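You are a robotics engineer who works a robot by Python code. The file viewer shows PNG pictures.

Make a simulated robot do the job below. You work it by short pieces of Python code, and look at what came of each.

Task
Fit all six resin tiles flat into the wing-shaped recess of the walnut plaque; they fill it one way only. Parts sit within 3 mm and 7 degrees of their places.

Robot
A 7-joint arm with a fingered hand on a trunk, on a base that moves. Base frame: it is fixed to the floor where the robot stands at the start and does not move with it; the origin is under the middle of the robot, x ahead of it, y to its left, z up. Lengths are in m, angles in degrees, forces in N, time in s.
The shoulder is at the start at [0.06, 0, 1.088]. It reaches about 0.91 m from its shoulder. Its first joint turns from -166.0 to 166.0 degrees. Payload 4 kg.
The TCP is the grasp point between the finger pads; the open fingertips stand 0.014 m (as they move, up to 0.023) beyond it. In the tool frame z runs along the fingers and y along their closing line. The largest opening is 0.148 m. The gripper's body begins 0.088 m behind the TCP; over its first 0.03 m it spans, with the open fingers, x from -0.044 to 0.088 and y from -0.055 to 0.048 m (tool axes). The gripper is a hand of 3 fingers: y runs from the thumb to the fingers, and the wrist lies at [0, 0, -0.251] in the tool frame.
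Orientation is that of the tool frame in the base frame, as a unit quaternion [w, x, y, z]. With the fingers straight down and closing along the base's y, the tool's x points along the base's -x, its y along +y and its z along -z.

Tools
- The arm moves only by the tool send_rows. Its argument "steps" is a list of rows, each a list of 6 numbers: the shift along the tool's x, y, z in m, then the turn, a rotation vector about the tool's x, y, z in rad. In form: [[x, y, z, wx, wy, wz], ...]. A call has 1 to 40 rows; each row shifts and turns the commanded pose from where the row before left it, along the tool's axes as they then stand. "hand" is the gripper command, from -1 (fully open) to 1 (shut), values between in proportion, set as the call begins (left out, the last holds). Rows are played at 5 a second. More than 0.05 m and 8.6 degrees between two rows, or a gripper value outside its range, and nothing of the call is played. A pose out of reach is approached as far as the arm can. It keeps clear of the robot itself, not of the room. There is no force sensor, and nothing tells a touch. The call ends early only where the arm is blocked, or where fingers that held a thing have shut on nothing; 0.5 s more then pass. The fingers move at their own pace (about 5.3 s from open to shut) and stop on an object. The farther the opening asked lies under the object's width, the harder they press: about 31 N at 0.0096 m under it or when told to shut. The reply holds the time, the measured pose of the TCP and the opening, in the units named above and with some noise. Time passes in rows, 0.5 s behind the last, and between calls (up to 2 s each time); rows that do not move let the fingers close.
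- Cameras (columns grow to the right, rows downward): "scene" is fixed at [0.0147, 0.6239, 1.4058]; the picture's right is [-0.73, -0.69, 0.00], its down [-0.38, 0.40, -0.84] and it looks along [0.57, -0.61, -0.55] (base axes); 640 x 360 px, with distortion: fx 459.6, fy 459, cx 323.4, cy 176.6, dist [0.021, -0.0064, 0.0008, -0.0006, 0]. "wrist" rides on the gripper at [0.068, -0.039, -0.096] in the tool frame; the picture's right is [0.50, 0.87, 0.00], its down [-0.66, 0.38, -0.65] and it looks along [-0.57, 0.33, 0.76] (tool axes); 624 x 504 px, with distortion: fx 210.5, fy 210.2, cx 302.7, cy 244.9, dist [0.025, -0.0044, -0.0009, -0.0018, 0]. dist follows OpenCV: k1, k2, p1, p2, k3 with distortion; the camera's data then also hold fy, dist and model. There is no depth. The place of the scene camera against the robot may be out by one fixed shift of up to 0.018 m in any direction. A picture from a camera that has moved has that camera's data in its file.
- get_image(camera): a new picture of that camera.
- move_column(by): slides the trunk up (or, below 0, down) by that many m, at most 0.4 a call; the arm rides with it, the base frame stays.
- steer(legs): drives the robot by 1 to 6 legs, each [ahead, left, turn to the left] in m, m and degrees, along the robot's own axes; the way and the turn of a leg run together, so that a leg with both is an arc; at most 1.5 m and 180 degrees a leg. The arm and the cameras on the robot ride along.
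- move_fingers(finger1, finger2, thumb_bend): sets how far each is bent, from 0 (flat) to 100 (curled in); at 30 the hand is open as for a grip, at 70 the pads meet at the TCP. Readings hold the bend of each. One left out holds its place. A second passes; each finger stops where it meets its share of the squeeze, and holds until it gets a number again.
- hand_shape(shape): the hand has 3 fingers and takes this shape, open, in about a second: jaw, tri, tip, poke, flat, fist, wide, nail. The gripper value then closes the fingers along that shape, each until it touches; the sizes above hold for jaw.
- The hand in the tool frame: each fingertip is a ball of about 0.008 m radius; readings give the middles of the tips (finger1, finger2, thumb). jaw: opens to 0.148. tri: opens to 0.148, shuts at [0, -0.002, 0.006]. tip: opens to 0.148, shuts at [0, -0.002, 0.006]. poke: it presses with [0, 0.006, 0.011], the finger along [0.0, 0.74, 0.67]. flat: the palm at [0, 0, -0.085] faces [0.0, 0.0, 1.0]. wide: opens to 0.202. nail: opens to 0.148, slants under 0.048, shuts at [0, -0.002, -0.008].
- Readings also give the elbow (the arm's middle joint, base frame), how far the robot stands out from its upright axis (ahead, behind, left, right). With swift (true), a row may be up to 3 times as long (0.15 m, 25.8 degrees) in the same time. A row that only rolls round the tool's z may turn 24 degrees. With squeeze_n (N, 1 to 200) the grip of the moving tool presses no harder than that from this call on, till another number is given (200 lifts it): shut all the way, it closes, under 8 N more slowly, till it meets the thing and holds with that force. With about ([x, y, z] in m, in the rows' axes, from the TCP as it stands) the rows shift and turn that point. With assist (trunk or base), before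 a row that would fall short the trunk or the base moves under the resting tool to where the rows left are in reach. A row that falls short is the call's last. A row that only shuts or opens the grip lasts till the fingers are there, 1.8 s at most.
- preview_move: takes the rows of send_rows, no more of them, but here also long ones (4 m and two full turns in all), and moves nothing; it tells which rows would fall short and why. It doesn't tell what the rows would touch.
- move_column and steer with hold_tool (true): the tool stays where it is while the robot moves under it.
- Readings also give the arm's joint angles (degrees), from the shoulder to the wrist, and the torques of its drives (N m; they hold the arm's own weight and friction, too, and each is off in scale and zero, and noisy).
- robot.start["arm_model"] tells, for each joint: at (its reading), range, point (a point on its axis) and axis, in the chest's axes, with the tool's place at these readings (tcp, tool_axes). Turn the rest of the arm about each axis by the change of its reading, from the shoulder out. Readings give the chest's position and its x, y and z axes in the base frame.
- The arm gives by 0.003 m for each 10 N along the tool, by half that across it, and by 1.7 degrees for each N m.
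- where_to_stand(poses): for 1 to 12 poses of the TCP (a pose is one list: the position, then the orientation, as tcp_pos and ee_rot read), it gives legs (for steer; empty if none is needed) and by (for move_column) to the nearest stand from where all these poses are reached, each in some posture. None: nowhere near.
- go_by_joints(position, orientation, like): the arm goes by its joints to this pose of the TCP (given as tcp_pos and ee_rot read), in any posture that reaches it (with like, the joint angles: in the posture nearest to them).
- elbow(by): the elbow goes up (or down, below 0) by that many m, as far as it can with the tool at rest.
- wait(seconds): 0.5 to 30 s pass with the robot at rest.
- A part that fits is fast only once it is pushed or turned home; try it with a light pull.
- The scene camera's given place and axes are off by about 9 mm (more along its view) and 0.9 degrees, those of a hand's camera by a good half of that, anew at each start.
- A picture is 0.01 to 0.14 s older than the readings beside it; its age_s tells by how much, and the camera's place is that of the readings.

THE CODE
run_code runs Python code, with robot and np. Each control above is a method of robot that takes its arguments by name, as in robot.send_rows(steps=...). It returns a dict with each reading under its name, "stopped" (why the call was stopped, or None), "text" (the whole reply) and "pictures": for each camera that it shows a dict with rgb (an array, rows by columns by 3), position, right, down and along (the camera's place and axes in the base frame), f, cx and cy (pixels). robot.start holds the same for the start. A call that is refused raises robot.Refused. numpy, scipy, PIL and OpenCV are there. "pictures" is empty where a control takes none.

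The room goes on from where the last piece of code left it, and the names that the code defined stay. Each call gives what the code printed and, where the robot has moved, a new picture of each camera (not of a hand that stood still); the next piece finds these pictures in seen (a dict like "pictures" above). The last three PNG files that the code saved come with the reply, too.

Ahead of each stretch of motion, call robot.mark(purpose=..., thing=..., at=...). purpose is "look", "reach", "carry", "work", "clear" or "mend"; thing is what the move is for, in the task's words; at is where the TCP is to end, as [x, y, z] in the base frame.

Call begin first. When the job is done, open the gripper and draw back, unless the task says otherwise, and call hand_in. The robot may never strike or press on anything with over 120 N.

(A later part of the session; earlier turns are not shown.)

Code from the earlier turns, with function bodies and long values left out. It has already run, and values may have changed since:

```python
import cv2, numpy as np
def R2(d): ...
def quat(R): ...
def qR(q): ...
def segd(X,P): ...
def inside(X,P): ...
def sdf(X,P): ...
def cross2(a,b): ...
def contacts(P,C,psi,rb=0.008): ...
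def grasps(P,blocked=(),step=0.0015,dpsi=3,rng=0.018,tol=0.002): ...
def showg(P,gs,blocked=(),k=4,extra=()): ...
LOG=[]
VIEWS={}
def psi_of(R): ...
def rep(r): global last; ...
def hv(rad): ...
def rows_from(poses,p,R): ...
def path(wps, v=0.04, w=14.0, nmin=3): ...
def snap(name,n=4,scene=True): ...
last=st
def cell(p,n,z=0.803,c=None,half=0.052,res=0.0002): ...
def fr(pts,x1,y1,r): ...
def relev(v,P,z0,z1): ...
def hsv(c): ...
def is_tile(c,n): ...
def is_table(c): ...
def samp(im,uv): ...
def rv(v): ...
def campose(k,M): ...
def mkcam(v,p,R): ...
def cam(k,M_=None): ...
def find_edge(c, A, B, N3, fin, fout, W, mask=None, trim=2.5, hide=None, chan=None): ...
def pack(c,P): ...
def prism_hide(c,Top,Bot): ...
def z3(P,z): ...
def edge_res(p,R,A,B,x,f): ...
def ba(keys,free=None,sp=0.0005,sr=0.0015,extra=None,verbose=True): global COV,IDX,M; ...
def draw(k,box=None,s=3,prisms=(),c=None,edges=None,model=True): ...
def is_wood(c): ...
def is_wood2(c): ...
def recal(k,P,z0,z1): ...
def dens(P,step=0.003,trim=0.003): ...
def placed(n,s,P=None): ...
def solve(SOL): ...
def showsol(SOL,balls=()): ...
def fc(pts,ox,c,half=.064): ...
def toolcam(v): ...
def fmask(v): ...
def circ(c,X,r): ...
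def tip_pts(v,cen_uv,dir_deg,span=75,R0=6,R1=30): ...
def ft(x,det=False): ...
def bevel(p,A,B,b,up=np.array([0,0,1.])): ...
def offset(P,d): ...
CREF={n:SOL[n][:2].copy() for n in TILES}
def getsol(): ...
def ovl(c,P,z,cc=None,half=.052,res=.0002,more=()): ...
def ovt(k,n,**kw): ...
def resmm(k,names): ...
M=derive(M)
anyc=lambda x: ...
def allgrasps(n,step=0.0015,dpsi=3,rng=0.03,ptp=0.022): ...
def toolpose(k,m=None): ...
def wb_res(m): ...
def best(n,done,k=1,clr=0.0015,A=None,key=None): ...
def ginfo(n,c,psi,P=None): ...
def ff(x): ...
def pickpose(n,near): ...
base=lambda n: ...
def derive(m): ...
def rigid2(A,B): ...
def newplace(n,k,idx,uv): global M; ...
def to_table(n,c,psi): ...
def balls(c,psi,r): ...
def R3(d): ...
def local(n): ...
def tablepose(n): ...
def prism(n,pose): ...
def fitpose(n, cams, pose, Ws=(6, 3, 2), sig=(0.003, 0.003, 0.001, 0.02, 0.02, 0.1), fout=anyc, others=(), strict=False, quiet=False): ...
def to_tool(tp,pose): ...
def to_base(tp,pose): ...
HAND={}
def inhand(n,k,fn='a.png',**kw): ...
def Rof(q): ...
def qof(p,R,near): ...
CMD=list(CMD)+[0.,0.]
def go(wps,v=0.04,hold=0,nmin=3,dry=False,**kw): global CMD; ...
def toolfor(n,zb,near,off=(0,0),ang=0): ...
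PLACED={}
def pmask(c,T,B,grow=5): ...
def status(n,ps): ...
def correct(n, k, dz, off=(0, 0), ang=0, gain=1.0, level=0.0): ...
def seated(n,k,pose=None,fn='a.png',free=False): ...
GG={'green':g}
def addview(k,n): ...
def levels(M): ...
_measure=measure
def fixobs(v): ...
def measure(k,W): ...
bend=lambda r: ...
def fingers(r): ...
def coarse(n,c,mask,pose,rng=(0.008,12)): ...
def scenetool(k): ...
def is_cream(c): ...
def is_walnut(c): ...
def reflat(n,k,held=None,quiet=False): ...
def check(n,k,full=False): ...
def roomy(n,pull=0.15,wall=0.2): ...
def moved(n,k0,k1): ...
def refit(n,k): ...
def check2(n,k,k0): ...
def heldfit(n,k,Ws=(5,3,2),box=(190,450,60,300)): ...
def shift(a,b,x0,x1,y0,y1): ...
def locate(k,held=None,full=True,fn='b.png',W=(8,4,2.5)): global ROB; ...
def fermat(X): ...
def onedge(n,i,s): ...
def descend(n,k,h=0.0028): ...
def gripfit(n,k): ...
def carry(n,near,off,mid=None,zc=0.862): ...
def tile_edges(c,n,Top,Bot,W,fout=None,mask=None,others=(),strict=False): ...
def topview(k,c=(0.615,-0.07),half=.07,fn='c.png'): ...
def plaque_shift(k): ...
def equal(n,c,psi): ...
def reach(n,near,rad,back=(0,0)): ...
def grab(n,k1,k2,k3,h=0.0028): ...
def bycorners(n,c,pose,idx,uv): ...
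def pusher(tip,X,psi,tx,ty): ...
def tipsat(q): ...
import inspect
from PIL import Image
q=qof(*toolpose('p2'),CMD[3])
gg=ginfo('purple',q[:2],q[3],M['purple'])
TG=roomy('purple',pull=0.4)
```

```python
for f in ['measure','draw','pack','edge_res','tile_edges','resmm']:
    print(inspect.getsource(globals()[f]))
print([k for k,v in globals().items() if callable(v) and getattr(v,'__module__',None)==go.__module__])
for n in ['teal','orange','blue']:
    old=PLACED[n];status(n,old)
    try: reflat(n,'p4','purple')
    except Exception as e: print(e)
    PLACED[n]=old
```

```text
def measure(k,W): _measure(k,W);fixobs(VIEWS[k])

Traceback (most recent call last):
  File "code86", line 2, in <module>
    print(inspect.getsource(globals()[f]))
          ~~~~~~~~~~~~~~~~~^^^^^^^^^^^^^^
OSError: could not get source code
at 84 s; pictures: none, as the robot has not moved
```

```python
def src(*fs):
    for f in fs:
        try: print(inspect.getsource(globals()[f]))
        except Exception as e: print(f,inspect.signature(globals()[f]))
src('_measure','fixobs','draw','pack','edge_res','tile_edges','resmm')
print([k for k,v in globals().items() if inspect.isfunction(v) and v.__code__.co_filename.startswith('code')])
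for n in ['teal','orange','blue']:
    old=PLACED[n];status(n,old)
    try: reflat(n,'p4','purple')
    except Exception as e: print(e)
    PLACED[n]=old
```

```text
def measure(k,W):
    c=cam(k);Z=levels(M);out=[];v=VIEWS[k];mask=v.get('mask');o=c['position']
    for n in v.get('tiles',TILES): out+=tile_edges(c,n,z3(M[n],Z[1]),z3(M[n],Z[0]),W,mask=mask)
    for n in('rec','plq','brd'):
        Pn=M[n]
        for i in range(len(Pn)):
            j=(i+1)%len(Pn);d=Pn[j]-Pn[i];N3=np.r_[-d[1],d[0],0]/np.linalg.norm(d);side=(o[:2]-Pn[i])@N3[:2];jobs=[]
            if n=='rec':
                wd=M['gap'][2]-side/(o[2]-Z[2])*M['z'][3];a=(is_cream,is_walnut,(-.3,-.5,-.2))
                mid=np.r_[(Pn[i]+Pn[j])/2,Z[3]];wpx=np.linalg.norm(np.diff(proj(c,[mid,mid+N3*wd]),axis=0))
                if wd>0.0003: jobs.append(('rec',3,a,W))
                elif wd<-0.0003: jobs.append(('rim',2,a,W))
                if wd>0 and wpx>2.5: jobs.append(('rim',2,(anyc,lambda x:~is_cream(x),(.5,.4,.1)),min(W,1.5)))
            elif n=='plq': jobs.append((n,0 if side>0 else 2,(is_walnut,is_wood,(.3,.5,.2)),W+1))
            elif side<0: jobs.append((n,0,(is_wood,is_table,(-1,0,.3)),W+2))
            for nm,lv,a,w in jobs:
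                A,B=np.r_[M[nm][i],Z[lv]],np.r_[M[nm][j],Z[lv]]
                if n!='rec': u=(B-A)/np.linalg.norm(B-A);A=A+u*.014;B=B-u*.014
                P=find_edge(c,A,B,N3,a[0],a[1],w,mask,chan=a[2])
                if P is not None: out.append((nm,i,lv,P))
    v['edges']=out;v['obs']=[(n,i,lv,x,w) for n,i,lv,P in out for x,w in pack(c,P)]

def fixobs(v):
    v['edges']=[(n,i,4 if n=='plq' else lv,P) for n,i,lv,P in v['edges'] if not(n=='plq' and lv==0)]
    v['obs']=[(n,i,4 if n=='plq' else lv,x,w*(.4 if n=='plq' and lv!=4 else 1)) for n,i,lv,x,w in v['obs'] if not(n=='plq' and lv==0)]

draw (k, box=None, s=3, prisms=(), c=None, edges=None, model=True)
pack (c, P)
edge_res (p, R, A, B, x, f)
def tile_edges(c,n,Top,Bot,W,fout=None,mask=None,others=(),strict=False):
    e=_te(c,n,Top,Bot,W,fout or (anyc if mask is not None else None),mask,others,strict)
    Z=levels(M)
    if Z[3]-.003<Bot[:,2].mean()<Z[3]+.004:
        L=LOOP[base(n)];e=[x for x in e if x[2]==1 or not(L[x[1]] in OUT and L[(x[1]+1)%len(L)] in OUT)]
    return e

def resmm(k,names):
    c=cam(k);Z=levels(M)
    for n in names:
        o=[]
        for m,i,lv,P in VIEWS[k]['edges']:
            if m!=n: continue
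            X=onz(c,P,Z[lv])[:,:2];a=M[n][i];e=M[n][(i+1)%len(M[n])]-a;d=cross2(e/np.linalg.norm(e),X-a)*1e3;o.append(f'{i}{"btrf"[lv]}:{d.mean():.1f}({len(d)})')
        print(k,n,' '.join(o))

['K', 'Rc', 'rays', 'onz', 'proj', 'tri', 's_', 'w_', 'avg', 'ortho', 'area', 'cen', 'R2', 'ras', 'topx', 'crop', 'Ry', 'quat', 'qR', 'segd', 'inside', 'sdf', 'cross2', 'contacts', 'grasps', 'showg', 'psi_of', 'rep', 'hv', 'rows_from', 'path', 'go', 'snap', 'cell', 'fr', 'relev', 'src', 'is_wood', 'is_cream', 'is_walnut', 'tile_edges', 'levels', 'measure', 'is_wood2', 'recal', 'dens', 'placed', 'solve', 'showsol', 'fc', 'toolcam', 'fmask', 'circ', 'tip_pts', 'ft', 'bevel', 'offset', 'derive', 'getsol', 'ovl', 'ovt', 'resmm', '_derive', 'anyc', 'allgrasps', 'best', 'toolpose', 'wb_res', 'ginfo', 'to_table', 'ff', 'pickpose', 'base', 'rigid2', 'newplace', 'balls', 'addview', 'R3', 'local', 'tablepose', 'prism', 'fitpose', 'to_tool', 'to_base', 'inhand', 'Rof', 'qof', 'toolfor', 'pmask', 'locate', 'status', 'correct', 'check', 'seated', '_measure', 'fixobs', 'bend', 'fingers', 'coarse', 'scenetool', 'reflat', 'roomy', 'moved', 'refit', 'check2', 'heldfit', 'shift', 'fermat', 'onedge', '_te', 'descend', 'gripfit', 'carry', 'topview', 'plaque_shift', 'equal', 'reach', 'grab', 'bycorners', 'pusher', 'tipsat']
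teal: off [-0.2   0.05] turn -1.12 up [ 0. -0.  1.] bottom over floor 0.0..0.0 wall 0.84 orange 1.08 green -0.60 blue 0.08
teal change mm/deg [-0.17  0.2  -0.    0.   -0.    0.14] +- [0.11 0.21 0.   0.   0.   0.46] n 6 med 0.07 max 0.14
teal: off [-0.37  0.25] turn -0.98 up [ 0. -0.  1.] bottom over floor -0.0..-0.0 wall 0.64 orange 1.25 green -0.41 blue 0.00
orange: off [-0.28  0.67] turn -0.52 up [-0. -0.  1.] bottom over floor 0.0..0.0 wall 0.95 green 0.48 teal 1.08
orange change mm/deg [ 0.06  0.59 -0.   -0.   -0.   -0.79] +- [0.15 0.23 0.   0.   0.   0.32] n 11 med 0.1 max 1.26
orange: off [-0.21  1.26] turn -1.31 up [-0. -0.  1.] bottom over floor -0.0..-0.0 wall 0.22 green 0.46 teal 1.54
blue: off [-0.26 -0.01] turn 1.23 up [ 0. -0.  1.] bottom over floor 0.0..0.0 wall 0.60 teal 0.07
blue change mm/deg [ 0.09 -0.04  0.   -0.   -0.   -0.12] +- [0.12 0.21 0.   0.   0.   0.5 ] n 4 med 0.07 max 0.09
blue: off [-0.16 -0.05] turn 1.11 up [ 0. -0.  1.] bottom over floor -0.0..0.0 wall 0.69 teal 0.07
at 84 s; pictures: none, as the robot has not moved
```

```python
def darkrim(k,W):
    c=cam(k);Z=levels(M);v=VIEWS[k];o=c['position'];have={i for n,i,lv,P in v['edges'] if n in('rim','rec')};Pn=M['rim']
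    for i in range(len(Pn)):
        if i in have: continue
        j=(i+1)%len(Pn);d=Pn[j]-Pn[i];N3=np.r_[-d[1],d[0],0]/np.linalg.norm(d);side=(o[:2]-Pn[i])@N3[:2]
        wd=M['gap'][2]-side/(o[2]-Z[2])*M['z'][3]
        if wd<-.0003:
            P=find_edge(c,np.r_[Pn[i],Z[2]],np.r_[Pn[j],Z[2]],N3,lambda x:(x[...,0]<1.3*x[...,1])&(x[...,2]<1.1*x[...,1])&(x[...,0]>.9*x[...,1]),lambda x:(x[...,0]>1.3*x[...,1])&(x[...,2]<x[...,1]),W,v['mask'],chan=(3,-3,-1))
            if P is not None: v['edges'].append(('rim',i,2,P));v['obs']+=[('rim',i,2,x,w*.7) for x,w in pack(c,P)]
def measure(k,W): _measure(k,W);fixobs(VIEWS[k]);darkrim(k,min(W,3))
locate('p4','purple',False);resmm('p4',['rim']);status('purple',to_base(toolpose('p4'),HAND['purple']))
im=np.clip((VIEWS['p4']['rgb'][150:240,220:380]/255)**.6*330,0,255).astype(np.uint8)
Image.fromarray(im).resize((1280,720),Image.BICUBIC).save('c.png')
draw('p4',(220,380,150,240),8,[prism('purple',to_base(toolpose('p4'),HAND['purple']))]).save('a.png')
```

```text
bias [-0.12  0.1  -0.03 -0.2  -0.08 -0.04 -0.03 -0.04]
p4 28 med 0.026 rms 0.04 [ 0.7 -0.3  0.3  0.   0.2  1. ]
tool [   0.6139    0.0179    0.8406 -110.4673   -0.4626   -0.2849] -cmd [-0.09  0.02 -0.57  0.22  0.14  0.06]
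p4 rim 14r:-0.1(15) 15r:-0.1(56) 16r:-0.1(20)
purple: off [ 0.03 -0.33] turn -0.79 up [ 0.016 -0.005  1.   ] bottom over floor 17.3..19.1 wall 0.90 blue 0.43
at 84 s; pictures: b.png, c.png, a.png
```

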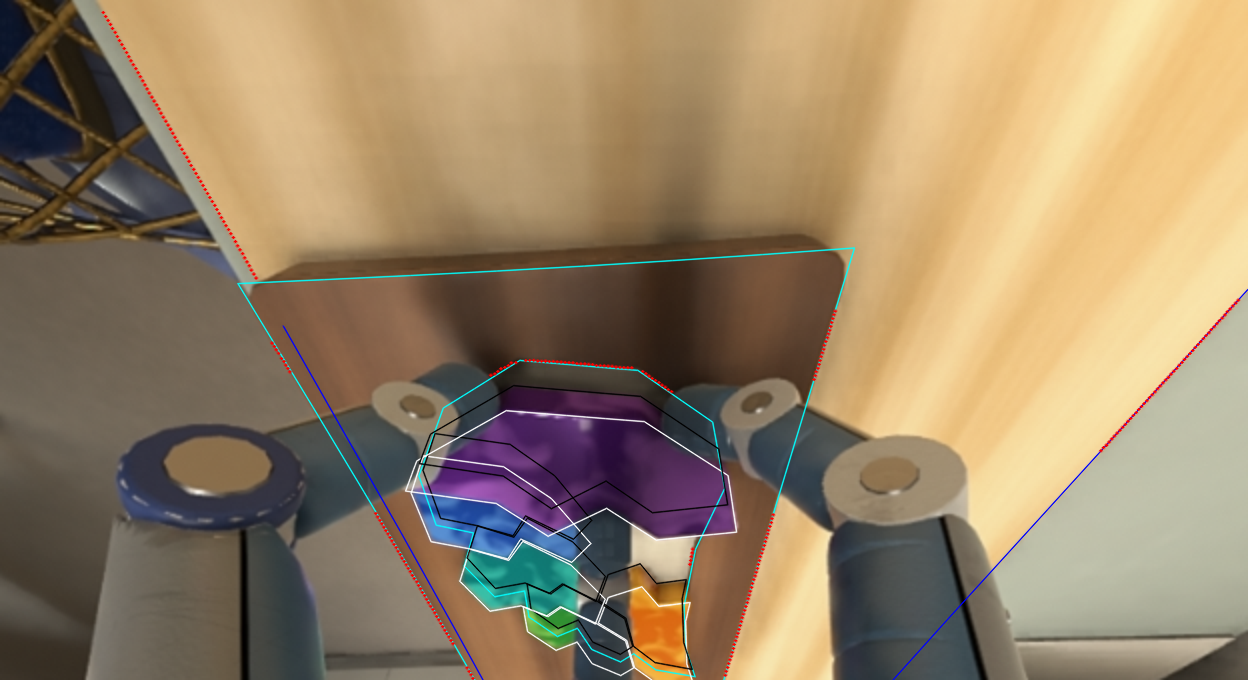

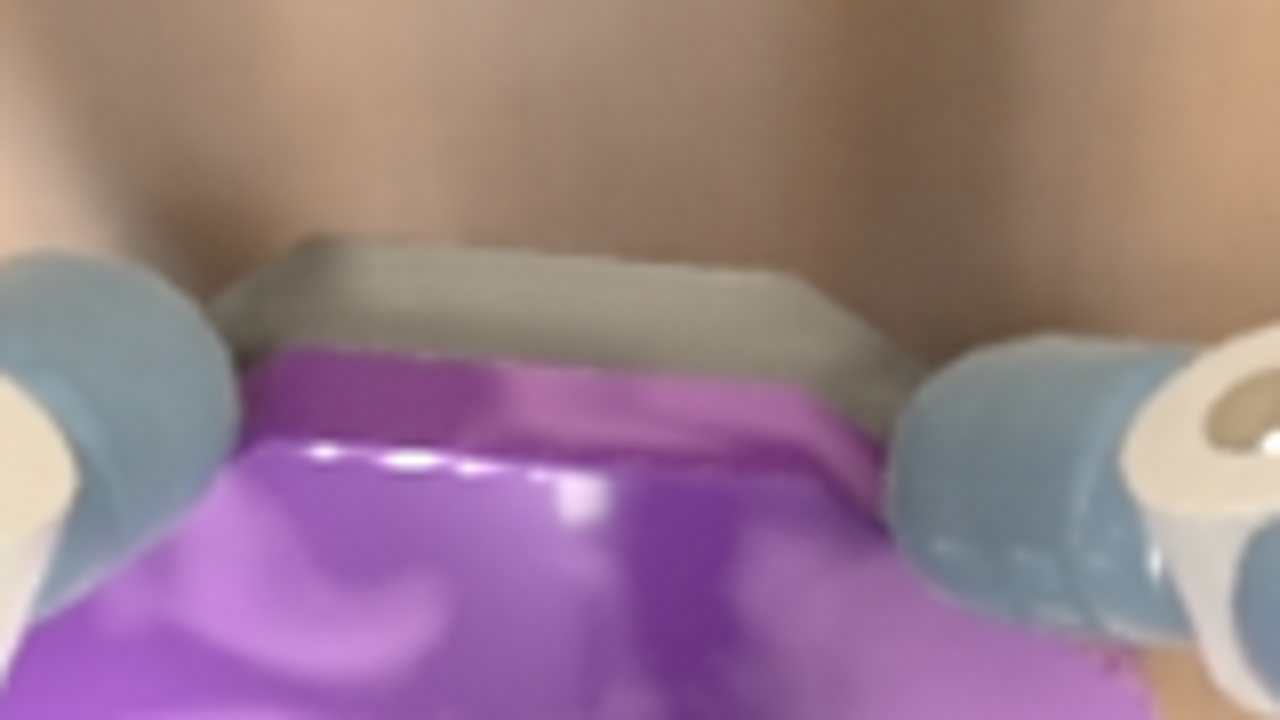

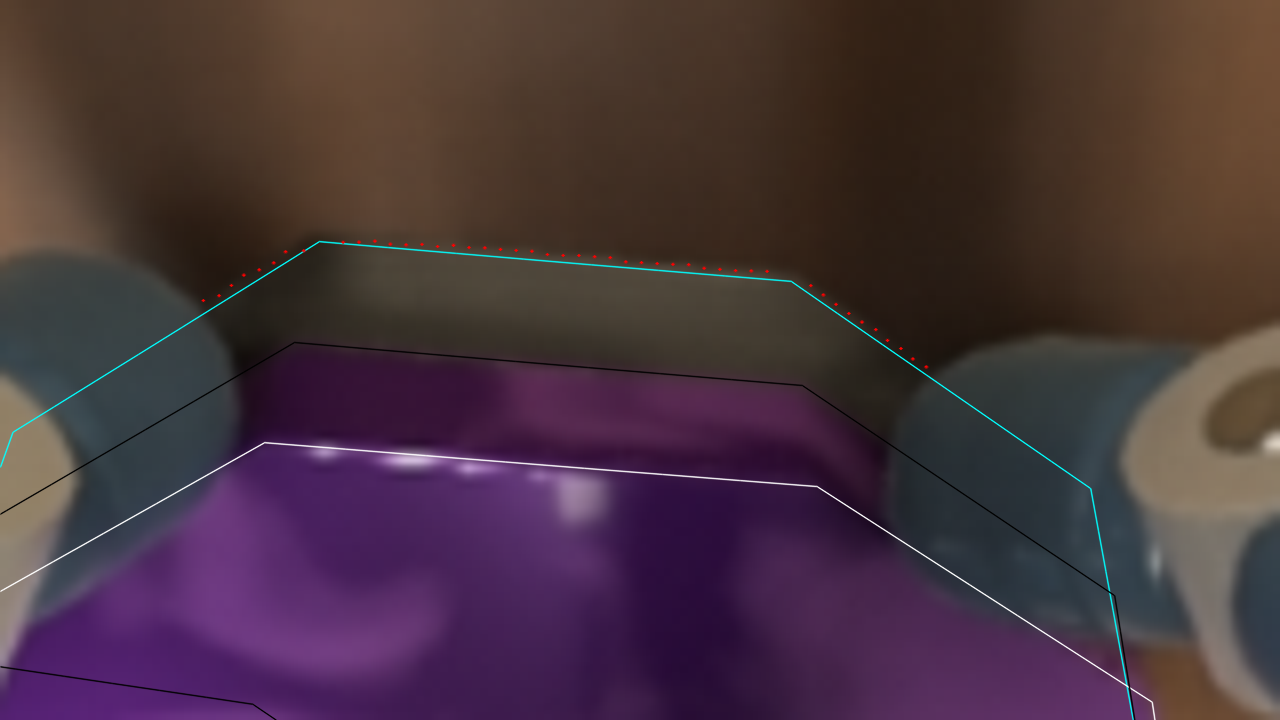

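```python
q=correct('purple','p4',-.0125,TG[0],TG[1],level=.5);w=q.copy();w[2]=CMD[2]-.003
go([w,q],v=.004)
check2('purple','p5','p4')
```

```text
rows 6 cmd [0.6139, 0.0181, 0.8287, -110.1783, -0.7415, -0.8272]
t 85.4 stop None tcp [0.6133, 0.0194, 0.83] psi -110.53 z [ 0.0103 -0.0148 -0.9998] w 0.0432 bend [60.0, 61.0, 52.0] 
 tips [[0.0237, 0.0136, 0.0058], [-0.0218, 0.0121, 0.0069], [-0.0008, -0.0394, 0.006]] 
 q [-10.7, 35.1, -12.6, 116.5, 13.2, 29.1, 9.4] tau [0.05, -13.62, -0.71, -3.41, 0.04, -0.05, -0.04] chest [0.1408, 0.0204, 1.0882]
bias [-0.12  0.1  -0.03 -0.2  -0.08 -0.04 -0.03 -0.04]
p5 25 med 0.023 rms 0.06 [-0.1  0.   0.8  1.  -0.3  0.2]
tool [   0.614     0.0191    0.83   -110.4014   -0.8366   -0.6177] -cmd [ 0.06  0.92  1.29 -0.22 -0.1   0.21]
moved in hand px,px,deg [0.03 0.03 0.05 0.98]
purple: off [0.22 0.73] turn -0.72 up [0.011 0.002 1.   ] bottom over floor 7.1..8.2 wall 0.16 blue 1.42
ball bottoms over rim [6.5 5.9 5.8]
at 85 s; pictures: scene, wrist, b.png, a.png
```

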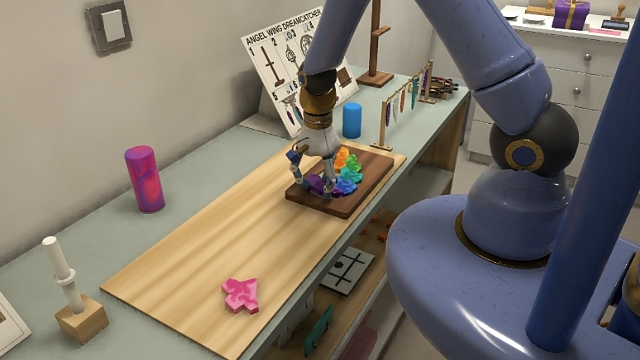

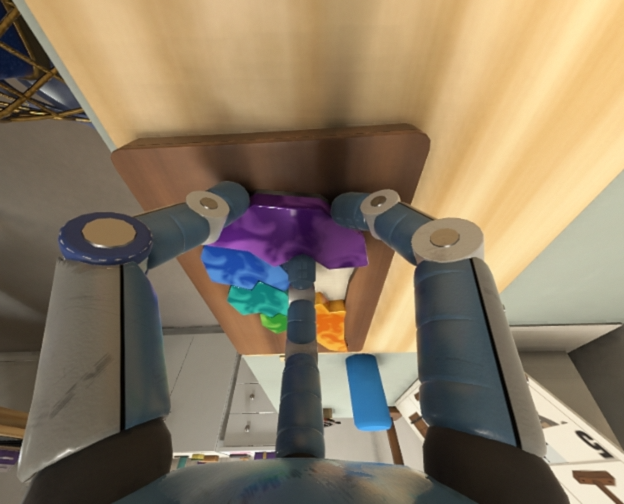

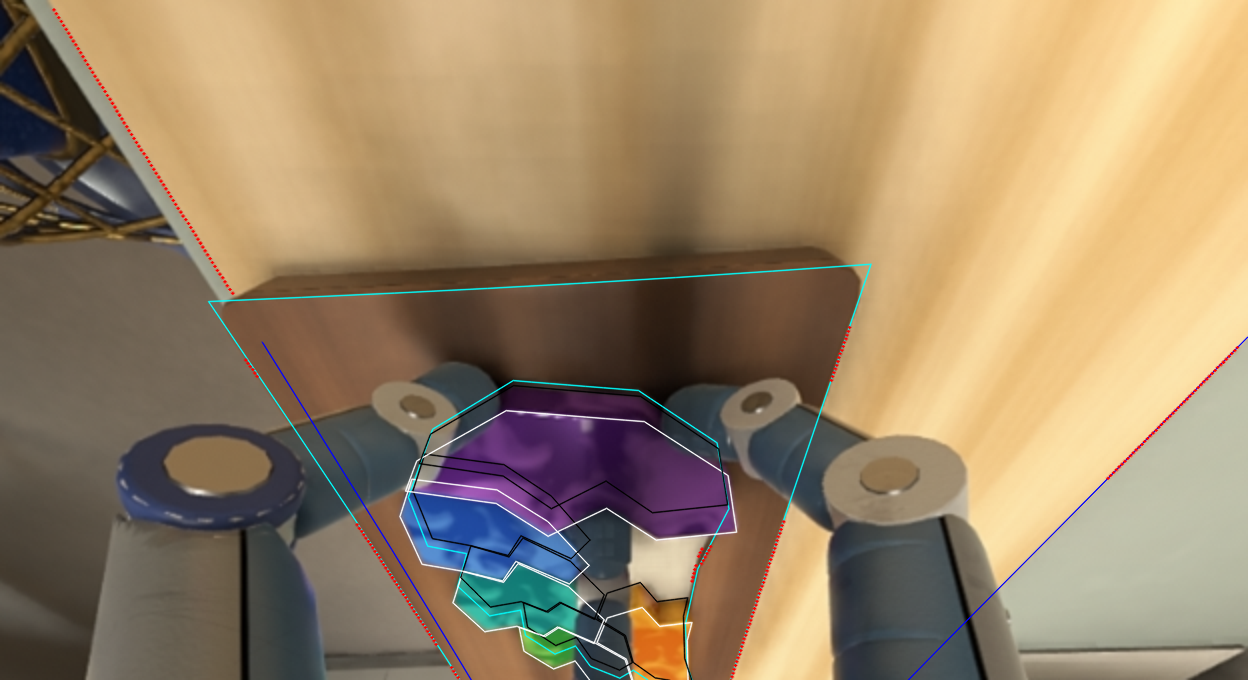

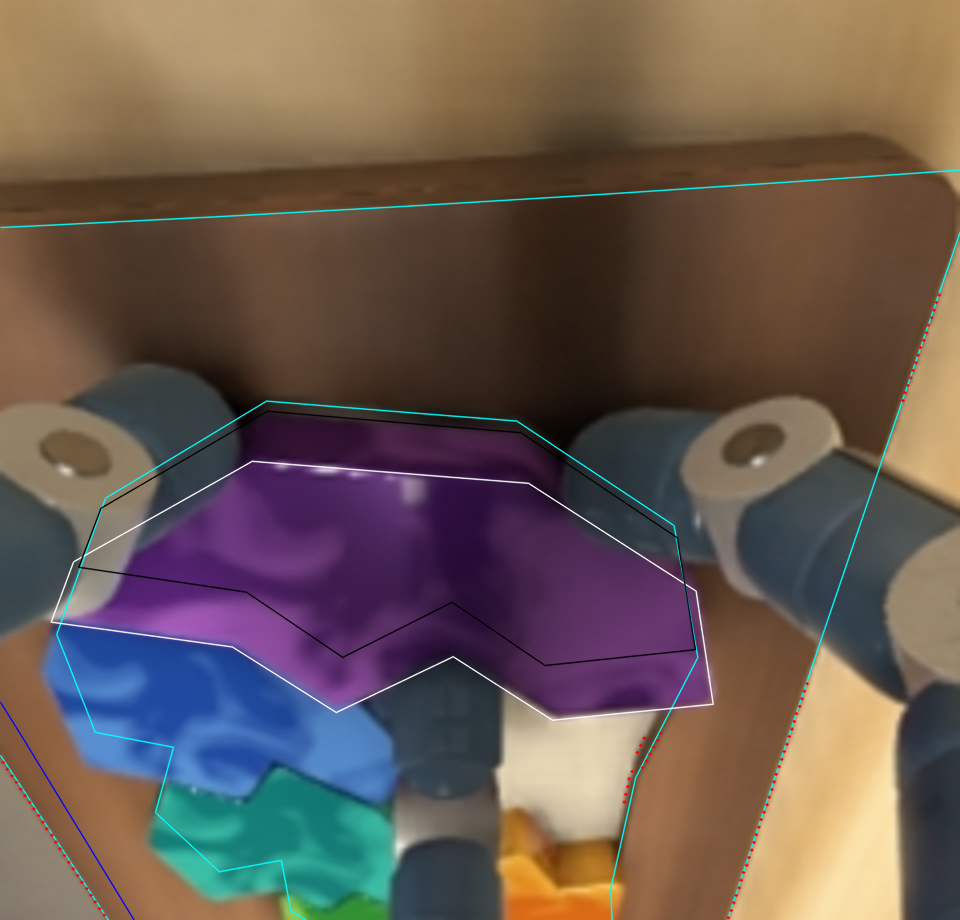

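```python
def neigh(k,held,names):
    for n in names:
        old=PLACED[n]
        try: reflat(n,k,held,quiet=True)
        except Exception as e: print(n,e)
        PLACED[n]=old
for k in('p4','p5'):
    print(k);neigh(k,'purple',['blue','teal','green','orange'])
def bright(k,x0,x1,y0,y1,s,g=.6,fn='c.png'):
    a=VIEWS[k]['rgb'][y0:y1,x0:x1]/255;a=a**g;im=np.clip(a/np.percentile(a,98)*255,0,255).astype(np.uint8)
    Image.fromarray(im).resize(((x1-x0)*s,(y1-y0)*s),Image.BICUBIC).save(fn)
bright('p5',230,350,165,225,10,.4)
```

```text
p4
blue: off [-0.12 -0.28] turn 1.18 up [ 0. -0.  1.] bottom over floor 0.0..0.0 wall 0.43 teal -0.14
teal: off [-0.31  0.02] turn -0.95 up [ 0. -0.  1.] bottom over floor 0.0..0.0 wall 0.75 orange 1.18 green -0.56 blue 0.23
green: off [-0.21  0.62] turn -0.09 up [0. 0. 1.] bottom over floor 0.0..0.0 wall 1.05 orange 0.62 teal -0.44
orange: off [-0.18  1.02] turn -1.37 up [-0. -0.  1.] bottom over floor 0.0..0.0 wall 0.19 green 0.38 teal 1.60
p5
blue: off [-0.25 -0.02] turn 1.47 up [ 0. -0.  1.] bottom over floor 0.0..0.0 wall 0.54 teal 0.05
teal: off [-0.25  0.12] turn -1.07 up [ 0. -0.  1.] bottom over floor -0.0..-0.0 wall 0.77 orange 1.14 green -0.53 blue 0.05
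green: off [-0.07  0.65] turn -0.19 up [0. 0. 1.] bottom over floor 0.0..0.0 wall 1.22 orange 0.53 teal -0.56
orange: off [0.04 1.03] turn -0.89 up [-0. -0.  1.] bottom over floor 0.0..0.0 wall 0.31 green 0.76 teal 1.61
at 85 s; pictures: c.png
```

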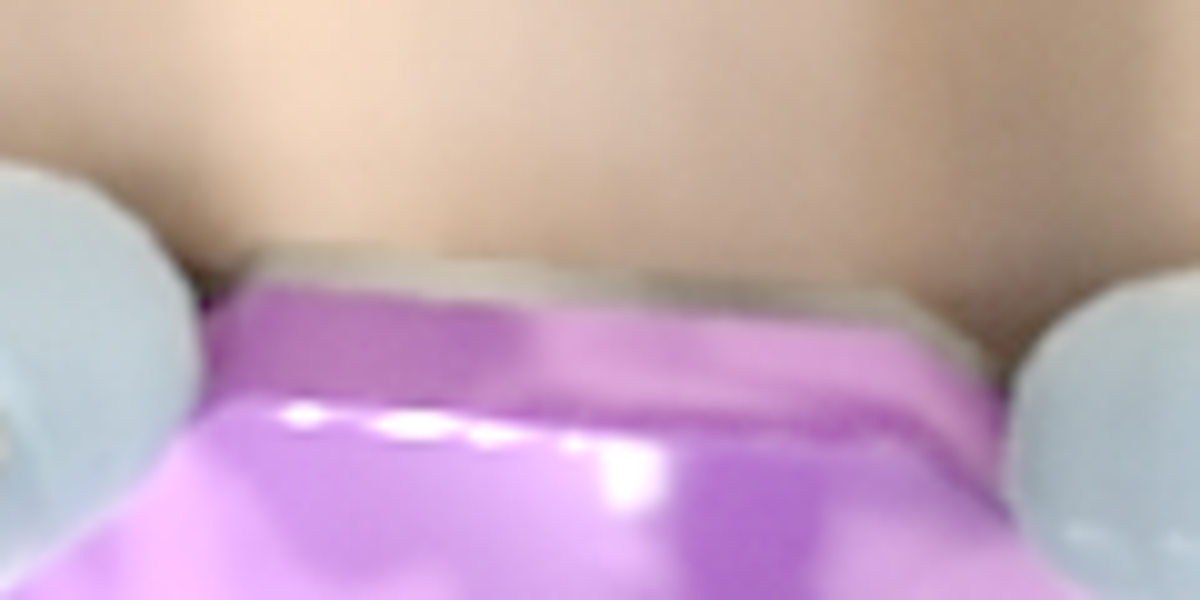

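```python
q=correct('purple','p5',-.0047,np.array([.00015,0.]),TG[1]);w=q.copy();w[2]=CMD[2]-.0015
go([w,q],v=.002)
check2('purple','p6','p4');bright('p6',230,350,165,225,10,.4)
```

```text
rows 4 cmd [0.6138, 0.0174, 0.824, -109.7286, -0.7366, -0.8337]
t 86.2 stop None tcp [0.6137, 0.0176, 0.824] psi -109.95 z [ 0.0103 -0.0147 -0.9998] w 0.0432 bend [60.0, 61.0, 52.0] 
 tips [[0.0237, 0.0136, 0.0058], [-0.0218, 0.0121, 0.0069], [-0.0008, -0.0394, 0.006]] 
 q [-10.3, 35.8, -12.2, 116.5, 13.3, 28.4, 8.7] tau [-0.12, -14.47, -0.68, -3.11, 0.01, -0.01, -0.02] chest [0.1409, 0.0204, 1.0882]
bias [-0.12  0.1  -0.03 -0.2  -0.08 -0.04 -0.03 -0.04]
p6 26 med 0.032 rms 0.1 [-0.5 -0.4  0.3  0.8  0.7  0.3]
tool [   0.6135    0.0184    0.8251 -109.9322   -0.8202   -0.5896] -cmd [-0.24  1.03  1.04 -0.2  -0.08  0.24]
moved in hand px,px,deg [-0.01  0.05  0.05  0.97]
purple: off [-0.16  0.11] turn -0.26 up [0.011 0.002 1.   ] bottom over floor 2.1..3.3 wall 0.81 blue 0.74
ball bottoms over rim [1.6 0.9 0.9]
at 86 s; pictures: scene, wrist, b.png, a.png, c.png
```

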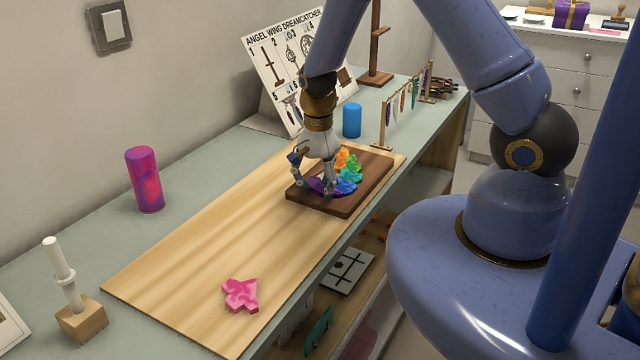

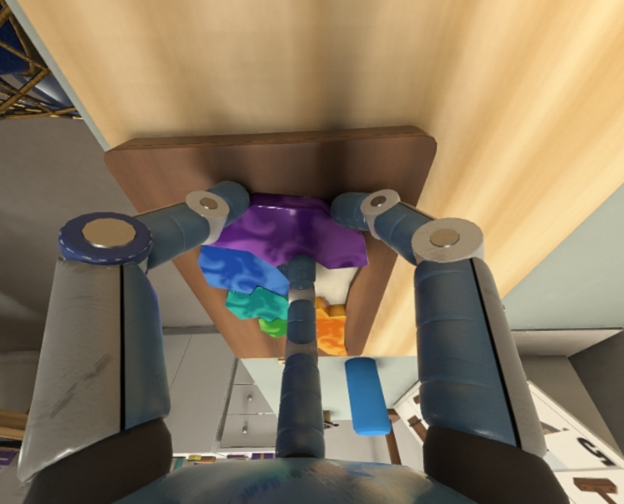

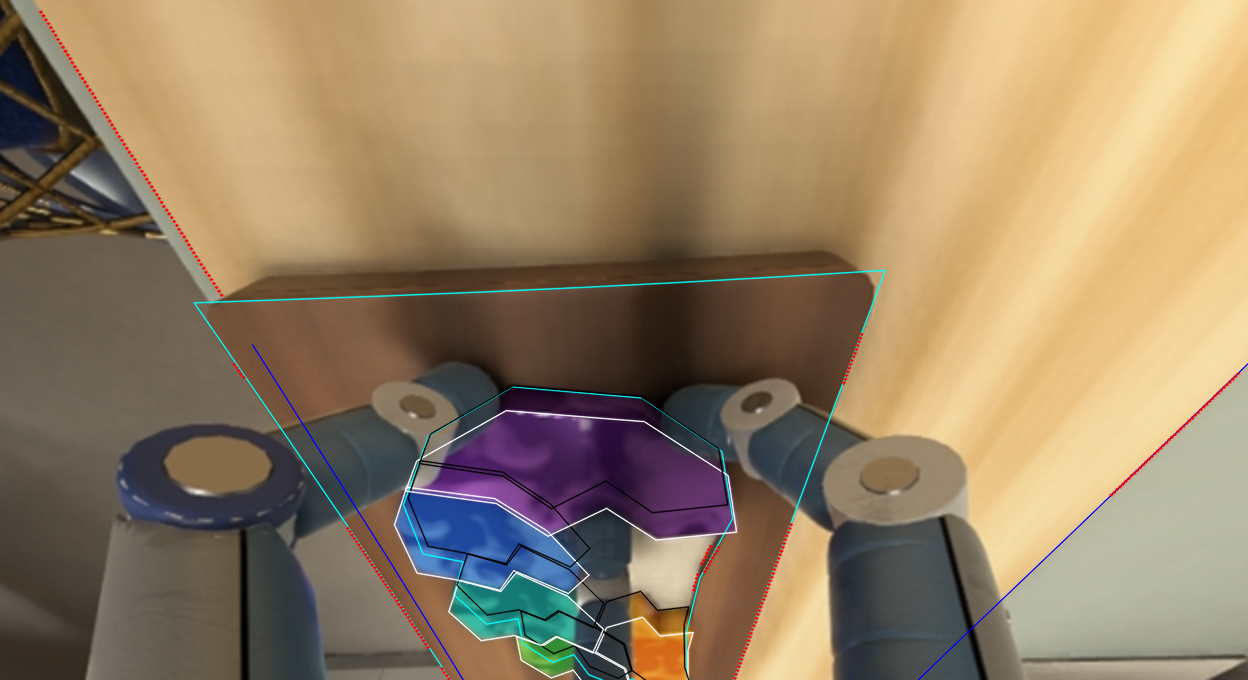

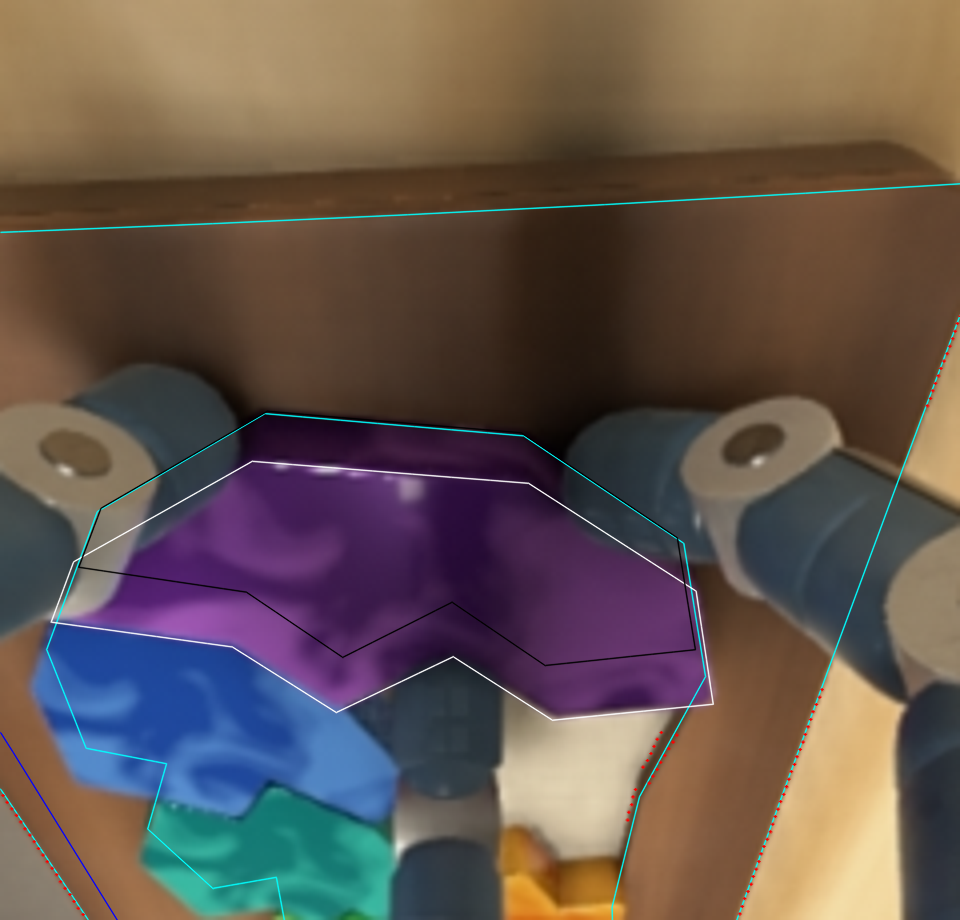

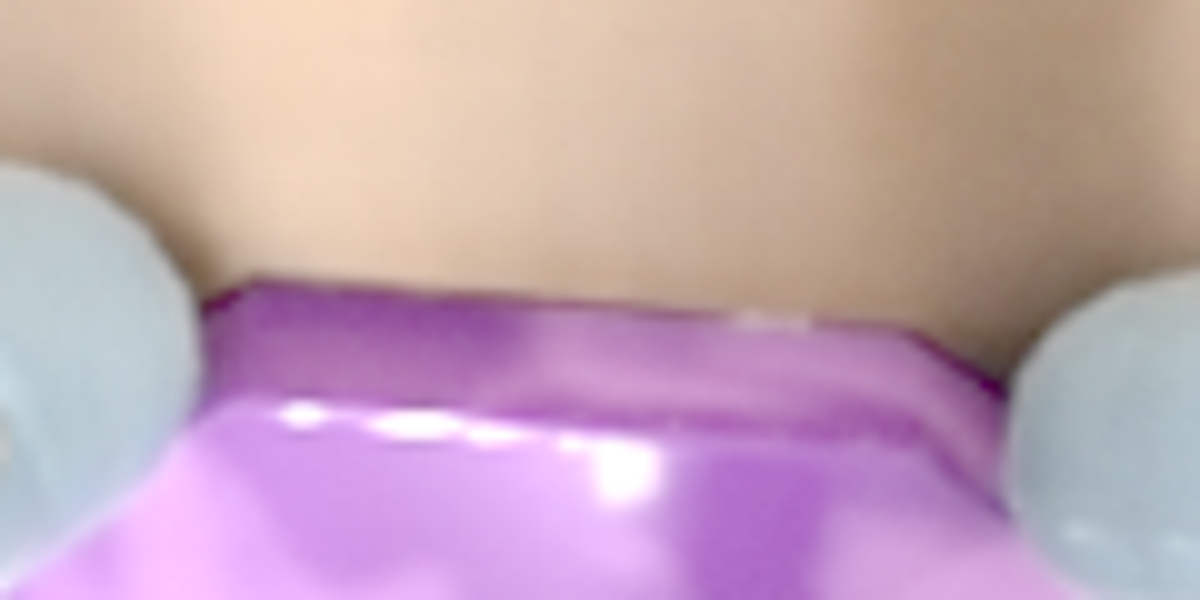

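```python
for l in LOG:
    if 'bend' in l: print(l['clock'],l['tcp_pos'],l['width'],l['bend'],(np.hypot(*np.array(l['fingertips'])[:,:2].T)*1e3).round(1))
print(last['text'])
import linecache
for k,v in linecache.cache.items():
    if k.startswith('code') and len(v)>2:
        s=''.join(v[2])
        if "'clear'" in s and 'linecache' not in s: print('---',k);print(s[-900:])
```

```text
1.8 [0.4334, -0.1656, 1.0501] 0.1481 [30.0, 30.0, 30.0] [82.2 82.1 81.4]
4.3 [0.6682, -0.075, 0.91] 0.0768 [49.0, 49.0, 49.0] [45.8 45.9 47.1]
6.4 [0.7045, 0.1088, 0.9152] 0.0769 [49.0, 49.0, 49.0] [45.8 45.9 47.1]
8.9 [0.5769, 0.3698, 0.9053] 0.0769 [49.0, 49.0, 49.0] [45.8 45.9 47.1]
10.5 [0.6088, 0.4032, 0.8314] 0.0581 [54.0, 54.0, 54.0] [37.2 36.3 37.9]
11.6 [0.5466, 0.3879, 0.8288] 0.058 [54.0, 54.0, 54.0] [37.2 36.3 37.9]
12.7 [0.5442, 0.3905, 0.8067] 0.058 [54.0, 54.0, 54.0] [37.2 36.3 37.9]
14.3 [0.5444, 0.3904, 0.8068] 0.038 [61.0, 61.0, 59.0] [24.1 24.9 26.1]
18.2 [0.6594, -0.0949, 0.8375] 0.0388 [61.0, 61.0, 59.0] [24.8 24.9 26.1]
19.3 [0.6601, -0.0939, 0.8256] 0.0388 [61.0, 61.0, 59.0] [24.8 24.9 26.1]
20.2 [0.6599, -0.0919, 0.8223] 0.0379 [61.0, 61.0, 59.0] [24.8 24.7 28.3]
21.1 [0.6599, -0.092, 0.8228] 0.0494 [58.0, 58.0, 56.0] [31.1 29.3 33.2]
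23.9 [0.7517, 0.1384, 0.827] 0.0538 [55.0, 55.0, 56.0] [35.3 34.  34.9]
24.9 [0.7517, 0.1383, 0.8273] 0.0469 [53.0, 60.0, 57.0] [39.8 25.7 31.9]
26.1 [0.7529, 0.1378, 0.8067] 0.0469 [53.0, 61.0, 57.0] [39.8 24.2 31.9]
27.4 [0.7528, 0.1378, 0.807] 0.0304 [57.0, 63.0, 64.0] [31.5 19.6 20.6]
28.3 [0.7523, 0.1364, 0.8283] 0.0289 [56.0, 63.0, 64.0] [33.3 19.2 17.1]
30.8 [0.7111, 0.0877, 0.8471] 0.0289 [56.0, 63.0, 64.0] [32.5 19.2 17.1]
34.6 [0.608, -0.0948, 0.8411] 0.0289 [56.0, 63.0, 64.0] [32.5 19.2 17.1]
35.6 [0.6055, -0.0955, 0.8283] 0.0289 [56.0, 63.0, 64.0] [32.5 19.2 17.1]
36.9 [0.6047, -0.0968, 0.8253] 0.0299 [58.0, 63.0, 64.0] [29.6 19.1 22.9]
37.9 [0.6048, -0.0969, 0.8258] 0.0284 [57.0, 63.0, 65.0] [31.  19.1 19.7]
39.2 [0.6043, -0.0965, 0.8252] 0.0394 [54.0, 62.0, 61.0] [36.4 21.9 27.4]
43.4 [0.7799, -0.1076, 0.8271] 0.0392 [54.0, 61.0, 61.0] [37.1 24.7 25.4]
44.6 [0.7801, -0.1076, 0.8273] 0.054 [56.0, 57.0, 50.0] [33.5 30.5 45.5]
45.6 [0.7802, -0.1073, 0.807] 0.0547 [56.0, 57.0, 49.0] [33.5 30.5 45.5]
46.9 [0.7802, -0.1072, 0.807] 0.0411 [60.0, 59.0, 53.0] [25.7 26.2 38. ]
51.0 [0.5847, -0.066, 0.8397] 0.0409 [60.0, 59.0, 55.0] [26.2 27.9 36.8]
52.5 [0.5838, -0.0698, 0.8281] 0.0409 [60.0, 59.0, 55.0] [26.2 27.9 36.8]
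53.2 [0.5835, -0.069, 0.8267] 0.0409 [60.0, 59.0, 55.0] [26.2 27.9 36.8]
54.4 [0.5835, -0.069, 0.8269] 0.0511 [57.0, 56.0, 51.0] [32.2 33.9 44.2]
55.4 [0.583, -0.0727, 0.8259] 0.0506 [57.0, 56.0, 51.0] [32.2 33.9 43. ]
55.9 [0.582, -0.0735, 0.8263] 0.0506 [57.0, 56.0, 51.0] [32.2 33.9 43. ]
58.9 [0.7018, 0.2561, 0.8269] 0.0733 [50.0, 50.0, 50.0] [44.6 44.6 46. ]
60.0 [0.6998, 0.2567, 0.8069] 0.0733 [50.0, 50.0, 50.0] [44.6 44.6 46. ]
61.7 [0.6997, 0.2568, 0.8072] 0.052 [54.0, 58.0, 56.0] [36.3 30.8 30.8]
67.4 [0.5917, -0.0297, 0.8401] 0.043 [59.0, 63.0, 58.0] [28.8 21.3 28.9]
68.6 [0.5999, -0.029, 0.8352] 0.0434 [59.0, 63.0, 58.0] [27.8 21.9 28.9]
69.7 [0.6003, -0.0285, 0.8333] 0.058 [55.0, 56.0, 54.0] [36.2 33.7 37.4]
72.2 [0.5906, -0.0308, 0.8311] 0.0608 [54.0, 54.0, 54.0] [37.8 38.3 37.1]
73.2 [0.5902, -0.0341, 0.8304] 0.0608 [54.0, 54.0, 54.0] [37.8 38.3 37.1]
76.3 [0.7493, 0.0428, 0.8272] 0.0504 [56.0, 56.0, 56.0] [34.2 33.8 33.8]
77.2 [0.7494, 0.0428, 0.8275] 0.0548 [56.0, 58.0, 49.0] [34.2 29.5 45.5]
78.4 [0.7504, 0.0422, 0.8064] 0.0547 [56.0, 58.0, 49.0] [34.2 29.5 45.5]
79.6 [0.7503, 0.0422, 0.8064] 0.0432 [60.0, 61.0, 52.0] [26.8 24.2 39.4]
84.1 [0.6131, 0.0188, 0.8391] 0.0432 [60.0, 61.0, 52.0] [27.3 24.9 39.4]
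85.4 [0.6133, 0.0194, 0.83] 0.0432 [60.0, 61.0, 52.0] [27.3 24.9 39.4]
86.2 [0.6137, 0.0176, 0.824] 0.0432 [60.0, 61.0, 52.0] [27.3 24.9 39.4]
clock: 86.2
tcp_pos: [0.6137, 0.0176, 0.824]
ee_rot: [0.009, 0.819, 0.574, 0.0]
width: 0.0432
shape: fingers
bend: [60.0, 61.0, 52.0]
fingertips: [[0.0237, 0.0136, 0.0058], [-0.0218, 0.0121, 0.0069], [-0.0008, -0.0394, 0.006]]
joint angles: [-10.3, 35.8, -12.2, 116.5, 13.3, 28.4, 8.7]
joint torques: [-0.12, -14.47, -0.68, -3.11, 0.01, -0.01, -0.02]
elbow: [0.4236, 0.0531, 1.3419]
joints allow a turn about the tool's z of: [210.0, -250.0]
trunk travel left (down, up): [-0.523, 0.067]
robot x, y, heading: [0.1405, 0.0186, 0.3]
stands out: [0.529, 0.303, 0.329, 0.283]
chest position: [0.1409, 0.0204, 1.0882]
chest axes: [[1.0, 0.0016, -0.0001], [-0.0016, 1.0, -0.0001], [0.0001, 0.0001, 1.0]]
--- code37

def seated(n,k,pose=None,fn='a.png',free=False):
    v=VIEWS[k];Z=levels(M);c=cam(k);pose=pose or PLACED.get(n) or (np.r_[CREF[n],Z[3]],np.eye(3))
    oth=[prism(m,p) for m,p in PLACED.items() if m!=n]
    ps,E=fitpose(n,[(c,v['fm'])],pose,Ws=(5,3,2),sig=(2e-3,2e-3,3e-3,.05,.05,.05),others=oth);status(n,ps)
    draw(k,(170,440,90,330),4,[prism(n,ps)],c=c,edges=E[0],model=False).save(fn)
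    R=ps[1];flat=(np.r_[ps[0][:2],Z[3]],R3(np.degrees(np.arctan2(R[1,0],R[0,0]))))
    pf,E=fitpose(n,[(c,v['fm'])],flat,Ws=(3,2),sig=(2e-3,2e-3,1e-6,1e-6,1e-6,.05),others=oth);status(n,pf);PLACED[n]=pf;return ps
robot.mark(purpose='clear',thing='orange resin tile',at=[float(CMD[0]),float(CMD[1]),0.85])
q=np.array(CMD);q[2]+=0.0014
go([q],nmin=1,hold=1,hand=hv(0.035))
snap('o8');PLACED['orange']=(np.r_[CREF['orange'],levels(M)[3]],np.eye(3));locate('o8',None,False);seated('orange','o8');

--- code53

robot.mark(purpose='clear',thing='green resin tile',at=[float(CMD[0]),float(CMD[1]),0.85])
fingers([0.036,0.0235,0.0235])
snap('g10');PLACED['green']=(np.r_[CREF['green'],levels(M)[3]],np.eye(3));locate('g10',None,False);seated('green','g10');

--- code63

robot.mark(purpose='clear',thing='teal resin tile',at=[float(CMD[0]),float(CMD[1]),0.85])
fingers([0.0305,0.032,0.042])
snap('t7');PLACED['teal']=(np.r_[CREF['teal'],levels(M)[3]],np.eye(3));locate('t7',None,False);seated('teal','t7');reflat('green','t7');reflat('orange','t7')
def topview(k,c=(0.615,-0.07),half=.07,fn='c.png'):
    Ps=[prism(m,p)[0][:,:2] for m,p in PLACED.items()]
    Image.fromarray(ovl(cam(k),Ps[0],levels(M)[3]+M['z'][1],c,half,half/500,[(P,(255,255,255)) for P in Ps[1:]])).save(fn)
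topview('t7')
at 86 s; pictures: none, as the robot has not moved
```

```python
robot.mark(purpose='clear',thing='purple resin tile',at=[float(CMD[0]),float(CMD[1]),0.85])
fingers([0.0345,0.0300,0.0470])
snap('p7');PLACED['purple']=(np.r_[CREF['purple'],levels(M)[3]],np.eye(3));locate('p7',None,False);seated('purple','p7');neigh('p7',None,['blue','teal','green','orange'])
topview('p7',(0.615,-0.02),.07)
```

```text
t 87.2 stop None tcp [0.6138, 0.0176, 0.8244] psi -109.96 z [ 0.0131 -0.0152 -0.9998] w 0.0582 bend [55.0, 58.0, 48.0] 
 tips [[0.0298, 0.0172, 0.006], [-0.026, 0.0151, 0.0066], [0.0007, -0.0494, 0.006]] 
 q [-10.3, 35.7, -12.2, 116.5, 13.3, 28.4, 8.8] tau [-0.12, -13.67, -0.93, -3.12, 0.01, 0.02, -0.02] chest [0.1408, 0.0204, 1.0882]
bias [-0.12  0.1  -0.03 -0.2  -0.08 -0.04 -0.03 -0.04]
p7 28 med 0.031 rms 0.11 [-0.4 -0.3  0.3  1.2  0.7  0.3]
tool [   0.6136    0.0187    0.8254 -109.9325   -0.7992   -0.6138] -cmd [-0.14  1.29  1.43 -0.2  -0.06  0.22]
purple change mm/deg [-0.36  0.47  0.48  0.16 -0.38  0.72] +- [0.26 0.32 0.48 1.67 0.56 0.69] n 10 med 0.01 max 0.04
purple: off [-0.36  0.47] turn 0.72 up [-0.007 -0.003  1.   ] bottom over floor 0.1..0.8 wall 0.51 blue 0.87
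purple change mm/deg [ 0.35 -0.24  0.   -0.   -0.   -0.88] +- [0.13 0.11 0.   0.   0.   0.26] n 10 med 0.09 max 1.36
purple: off [0.   0.23] turn -0.16 up [-0.  0.  1.] bottom over floor 0.0..0.0 wall 0.86 blue 0.94
blue: off [-0.27  0.27] turn 1.64 up [ 0. -0.  1.] bottom over floor 0.0..0.0 wall 0.38 teal 0.33 purple 0.67
teal: off [-0.34  0.34] turn -1.15 up [ 0. -0.  1.] bottom over floor -0.0..-0.0 wall 0.63 orange 1.24 green -0.45 blue -0.17
green: off [-0.14  0.82] turn -0.12 up [0. 0. 1.] bottom over floor -0.0..-0.0 wall 1.15 orange 0.51 teal -0.65
orange: off [-0.01  1.44] turn -0.96 up [-0. -0.  1.] bottom over floor -0.0..-0.0 wall 0.24 green 0.83 teal 1.58
at 87 s; pictures: scene, wrist, b.png, a.png, c.png
```

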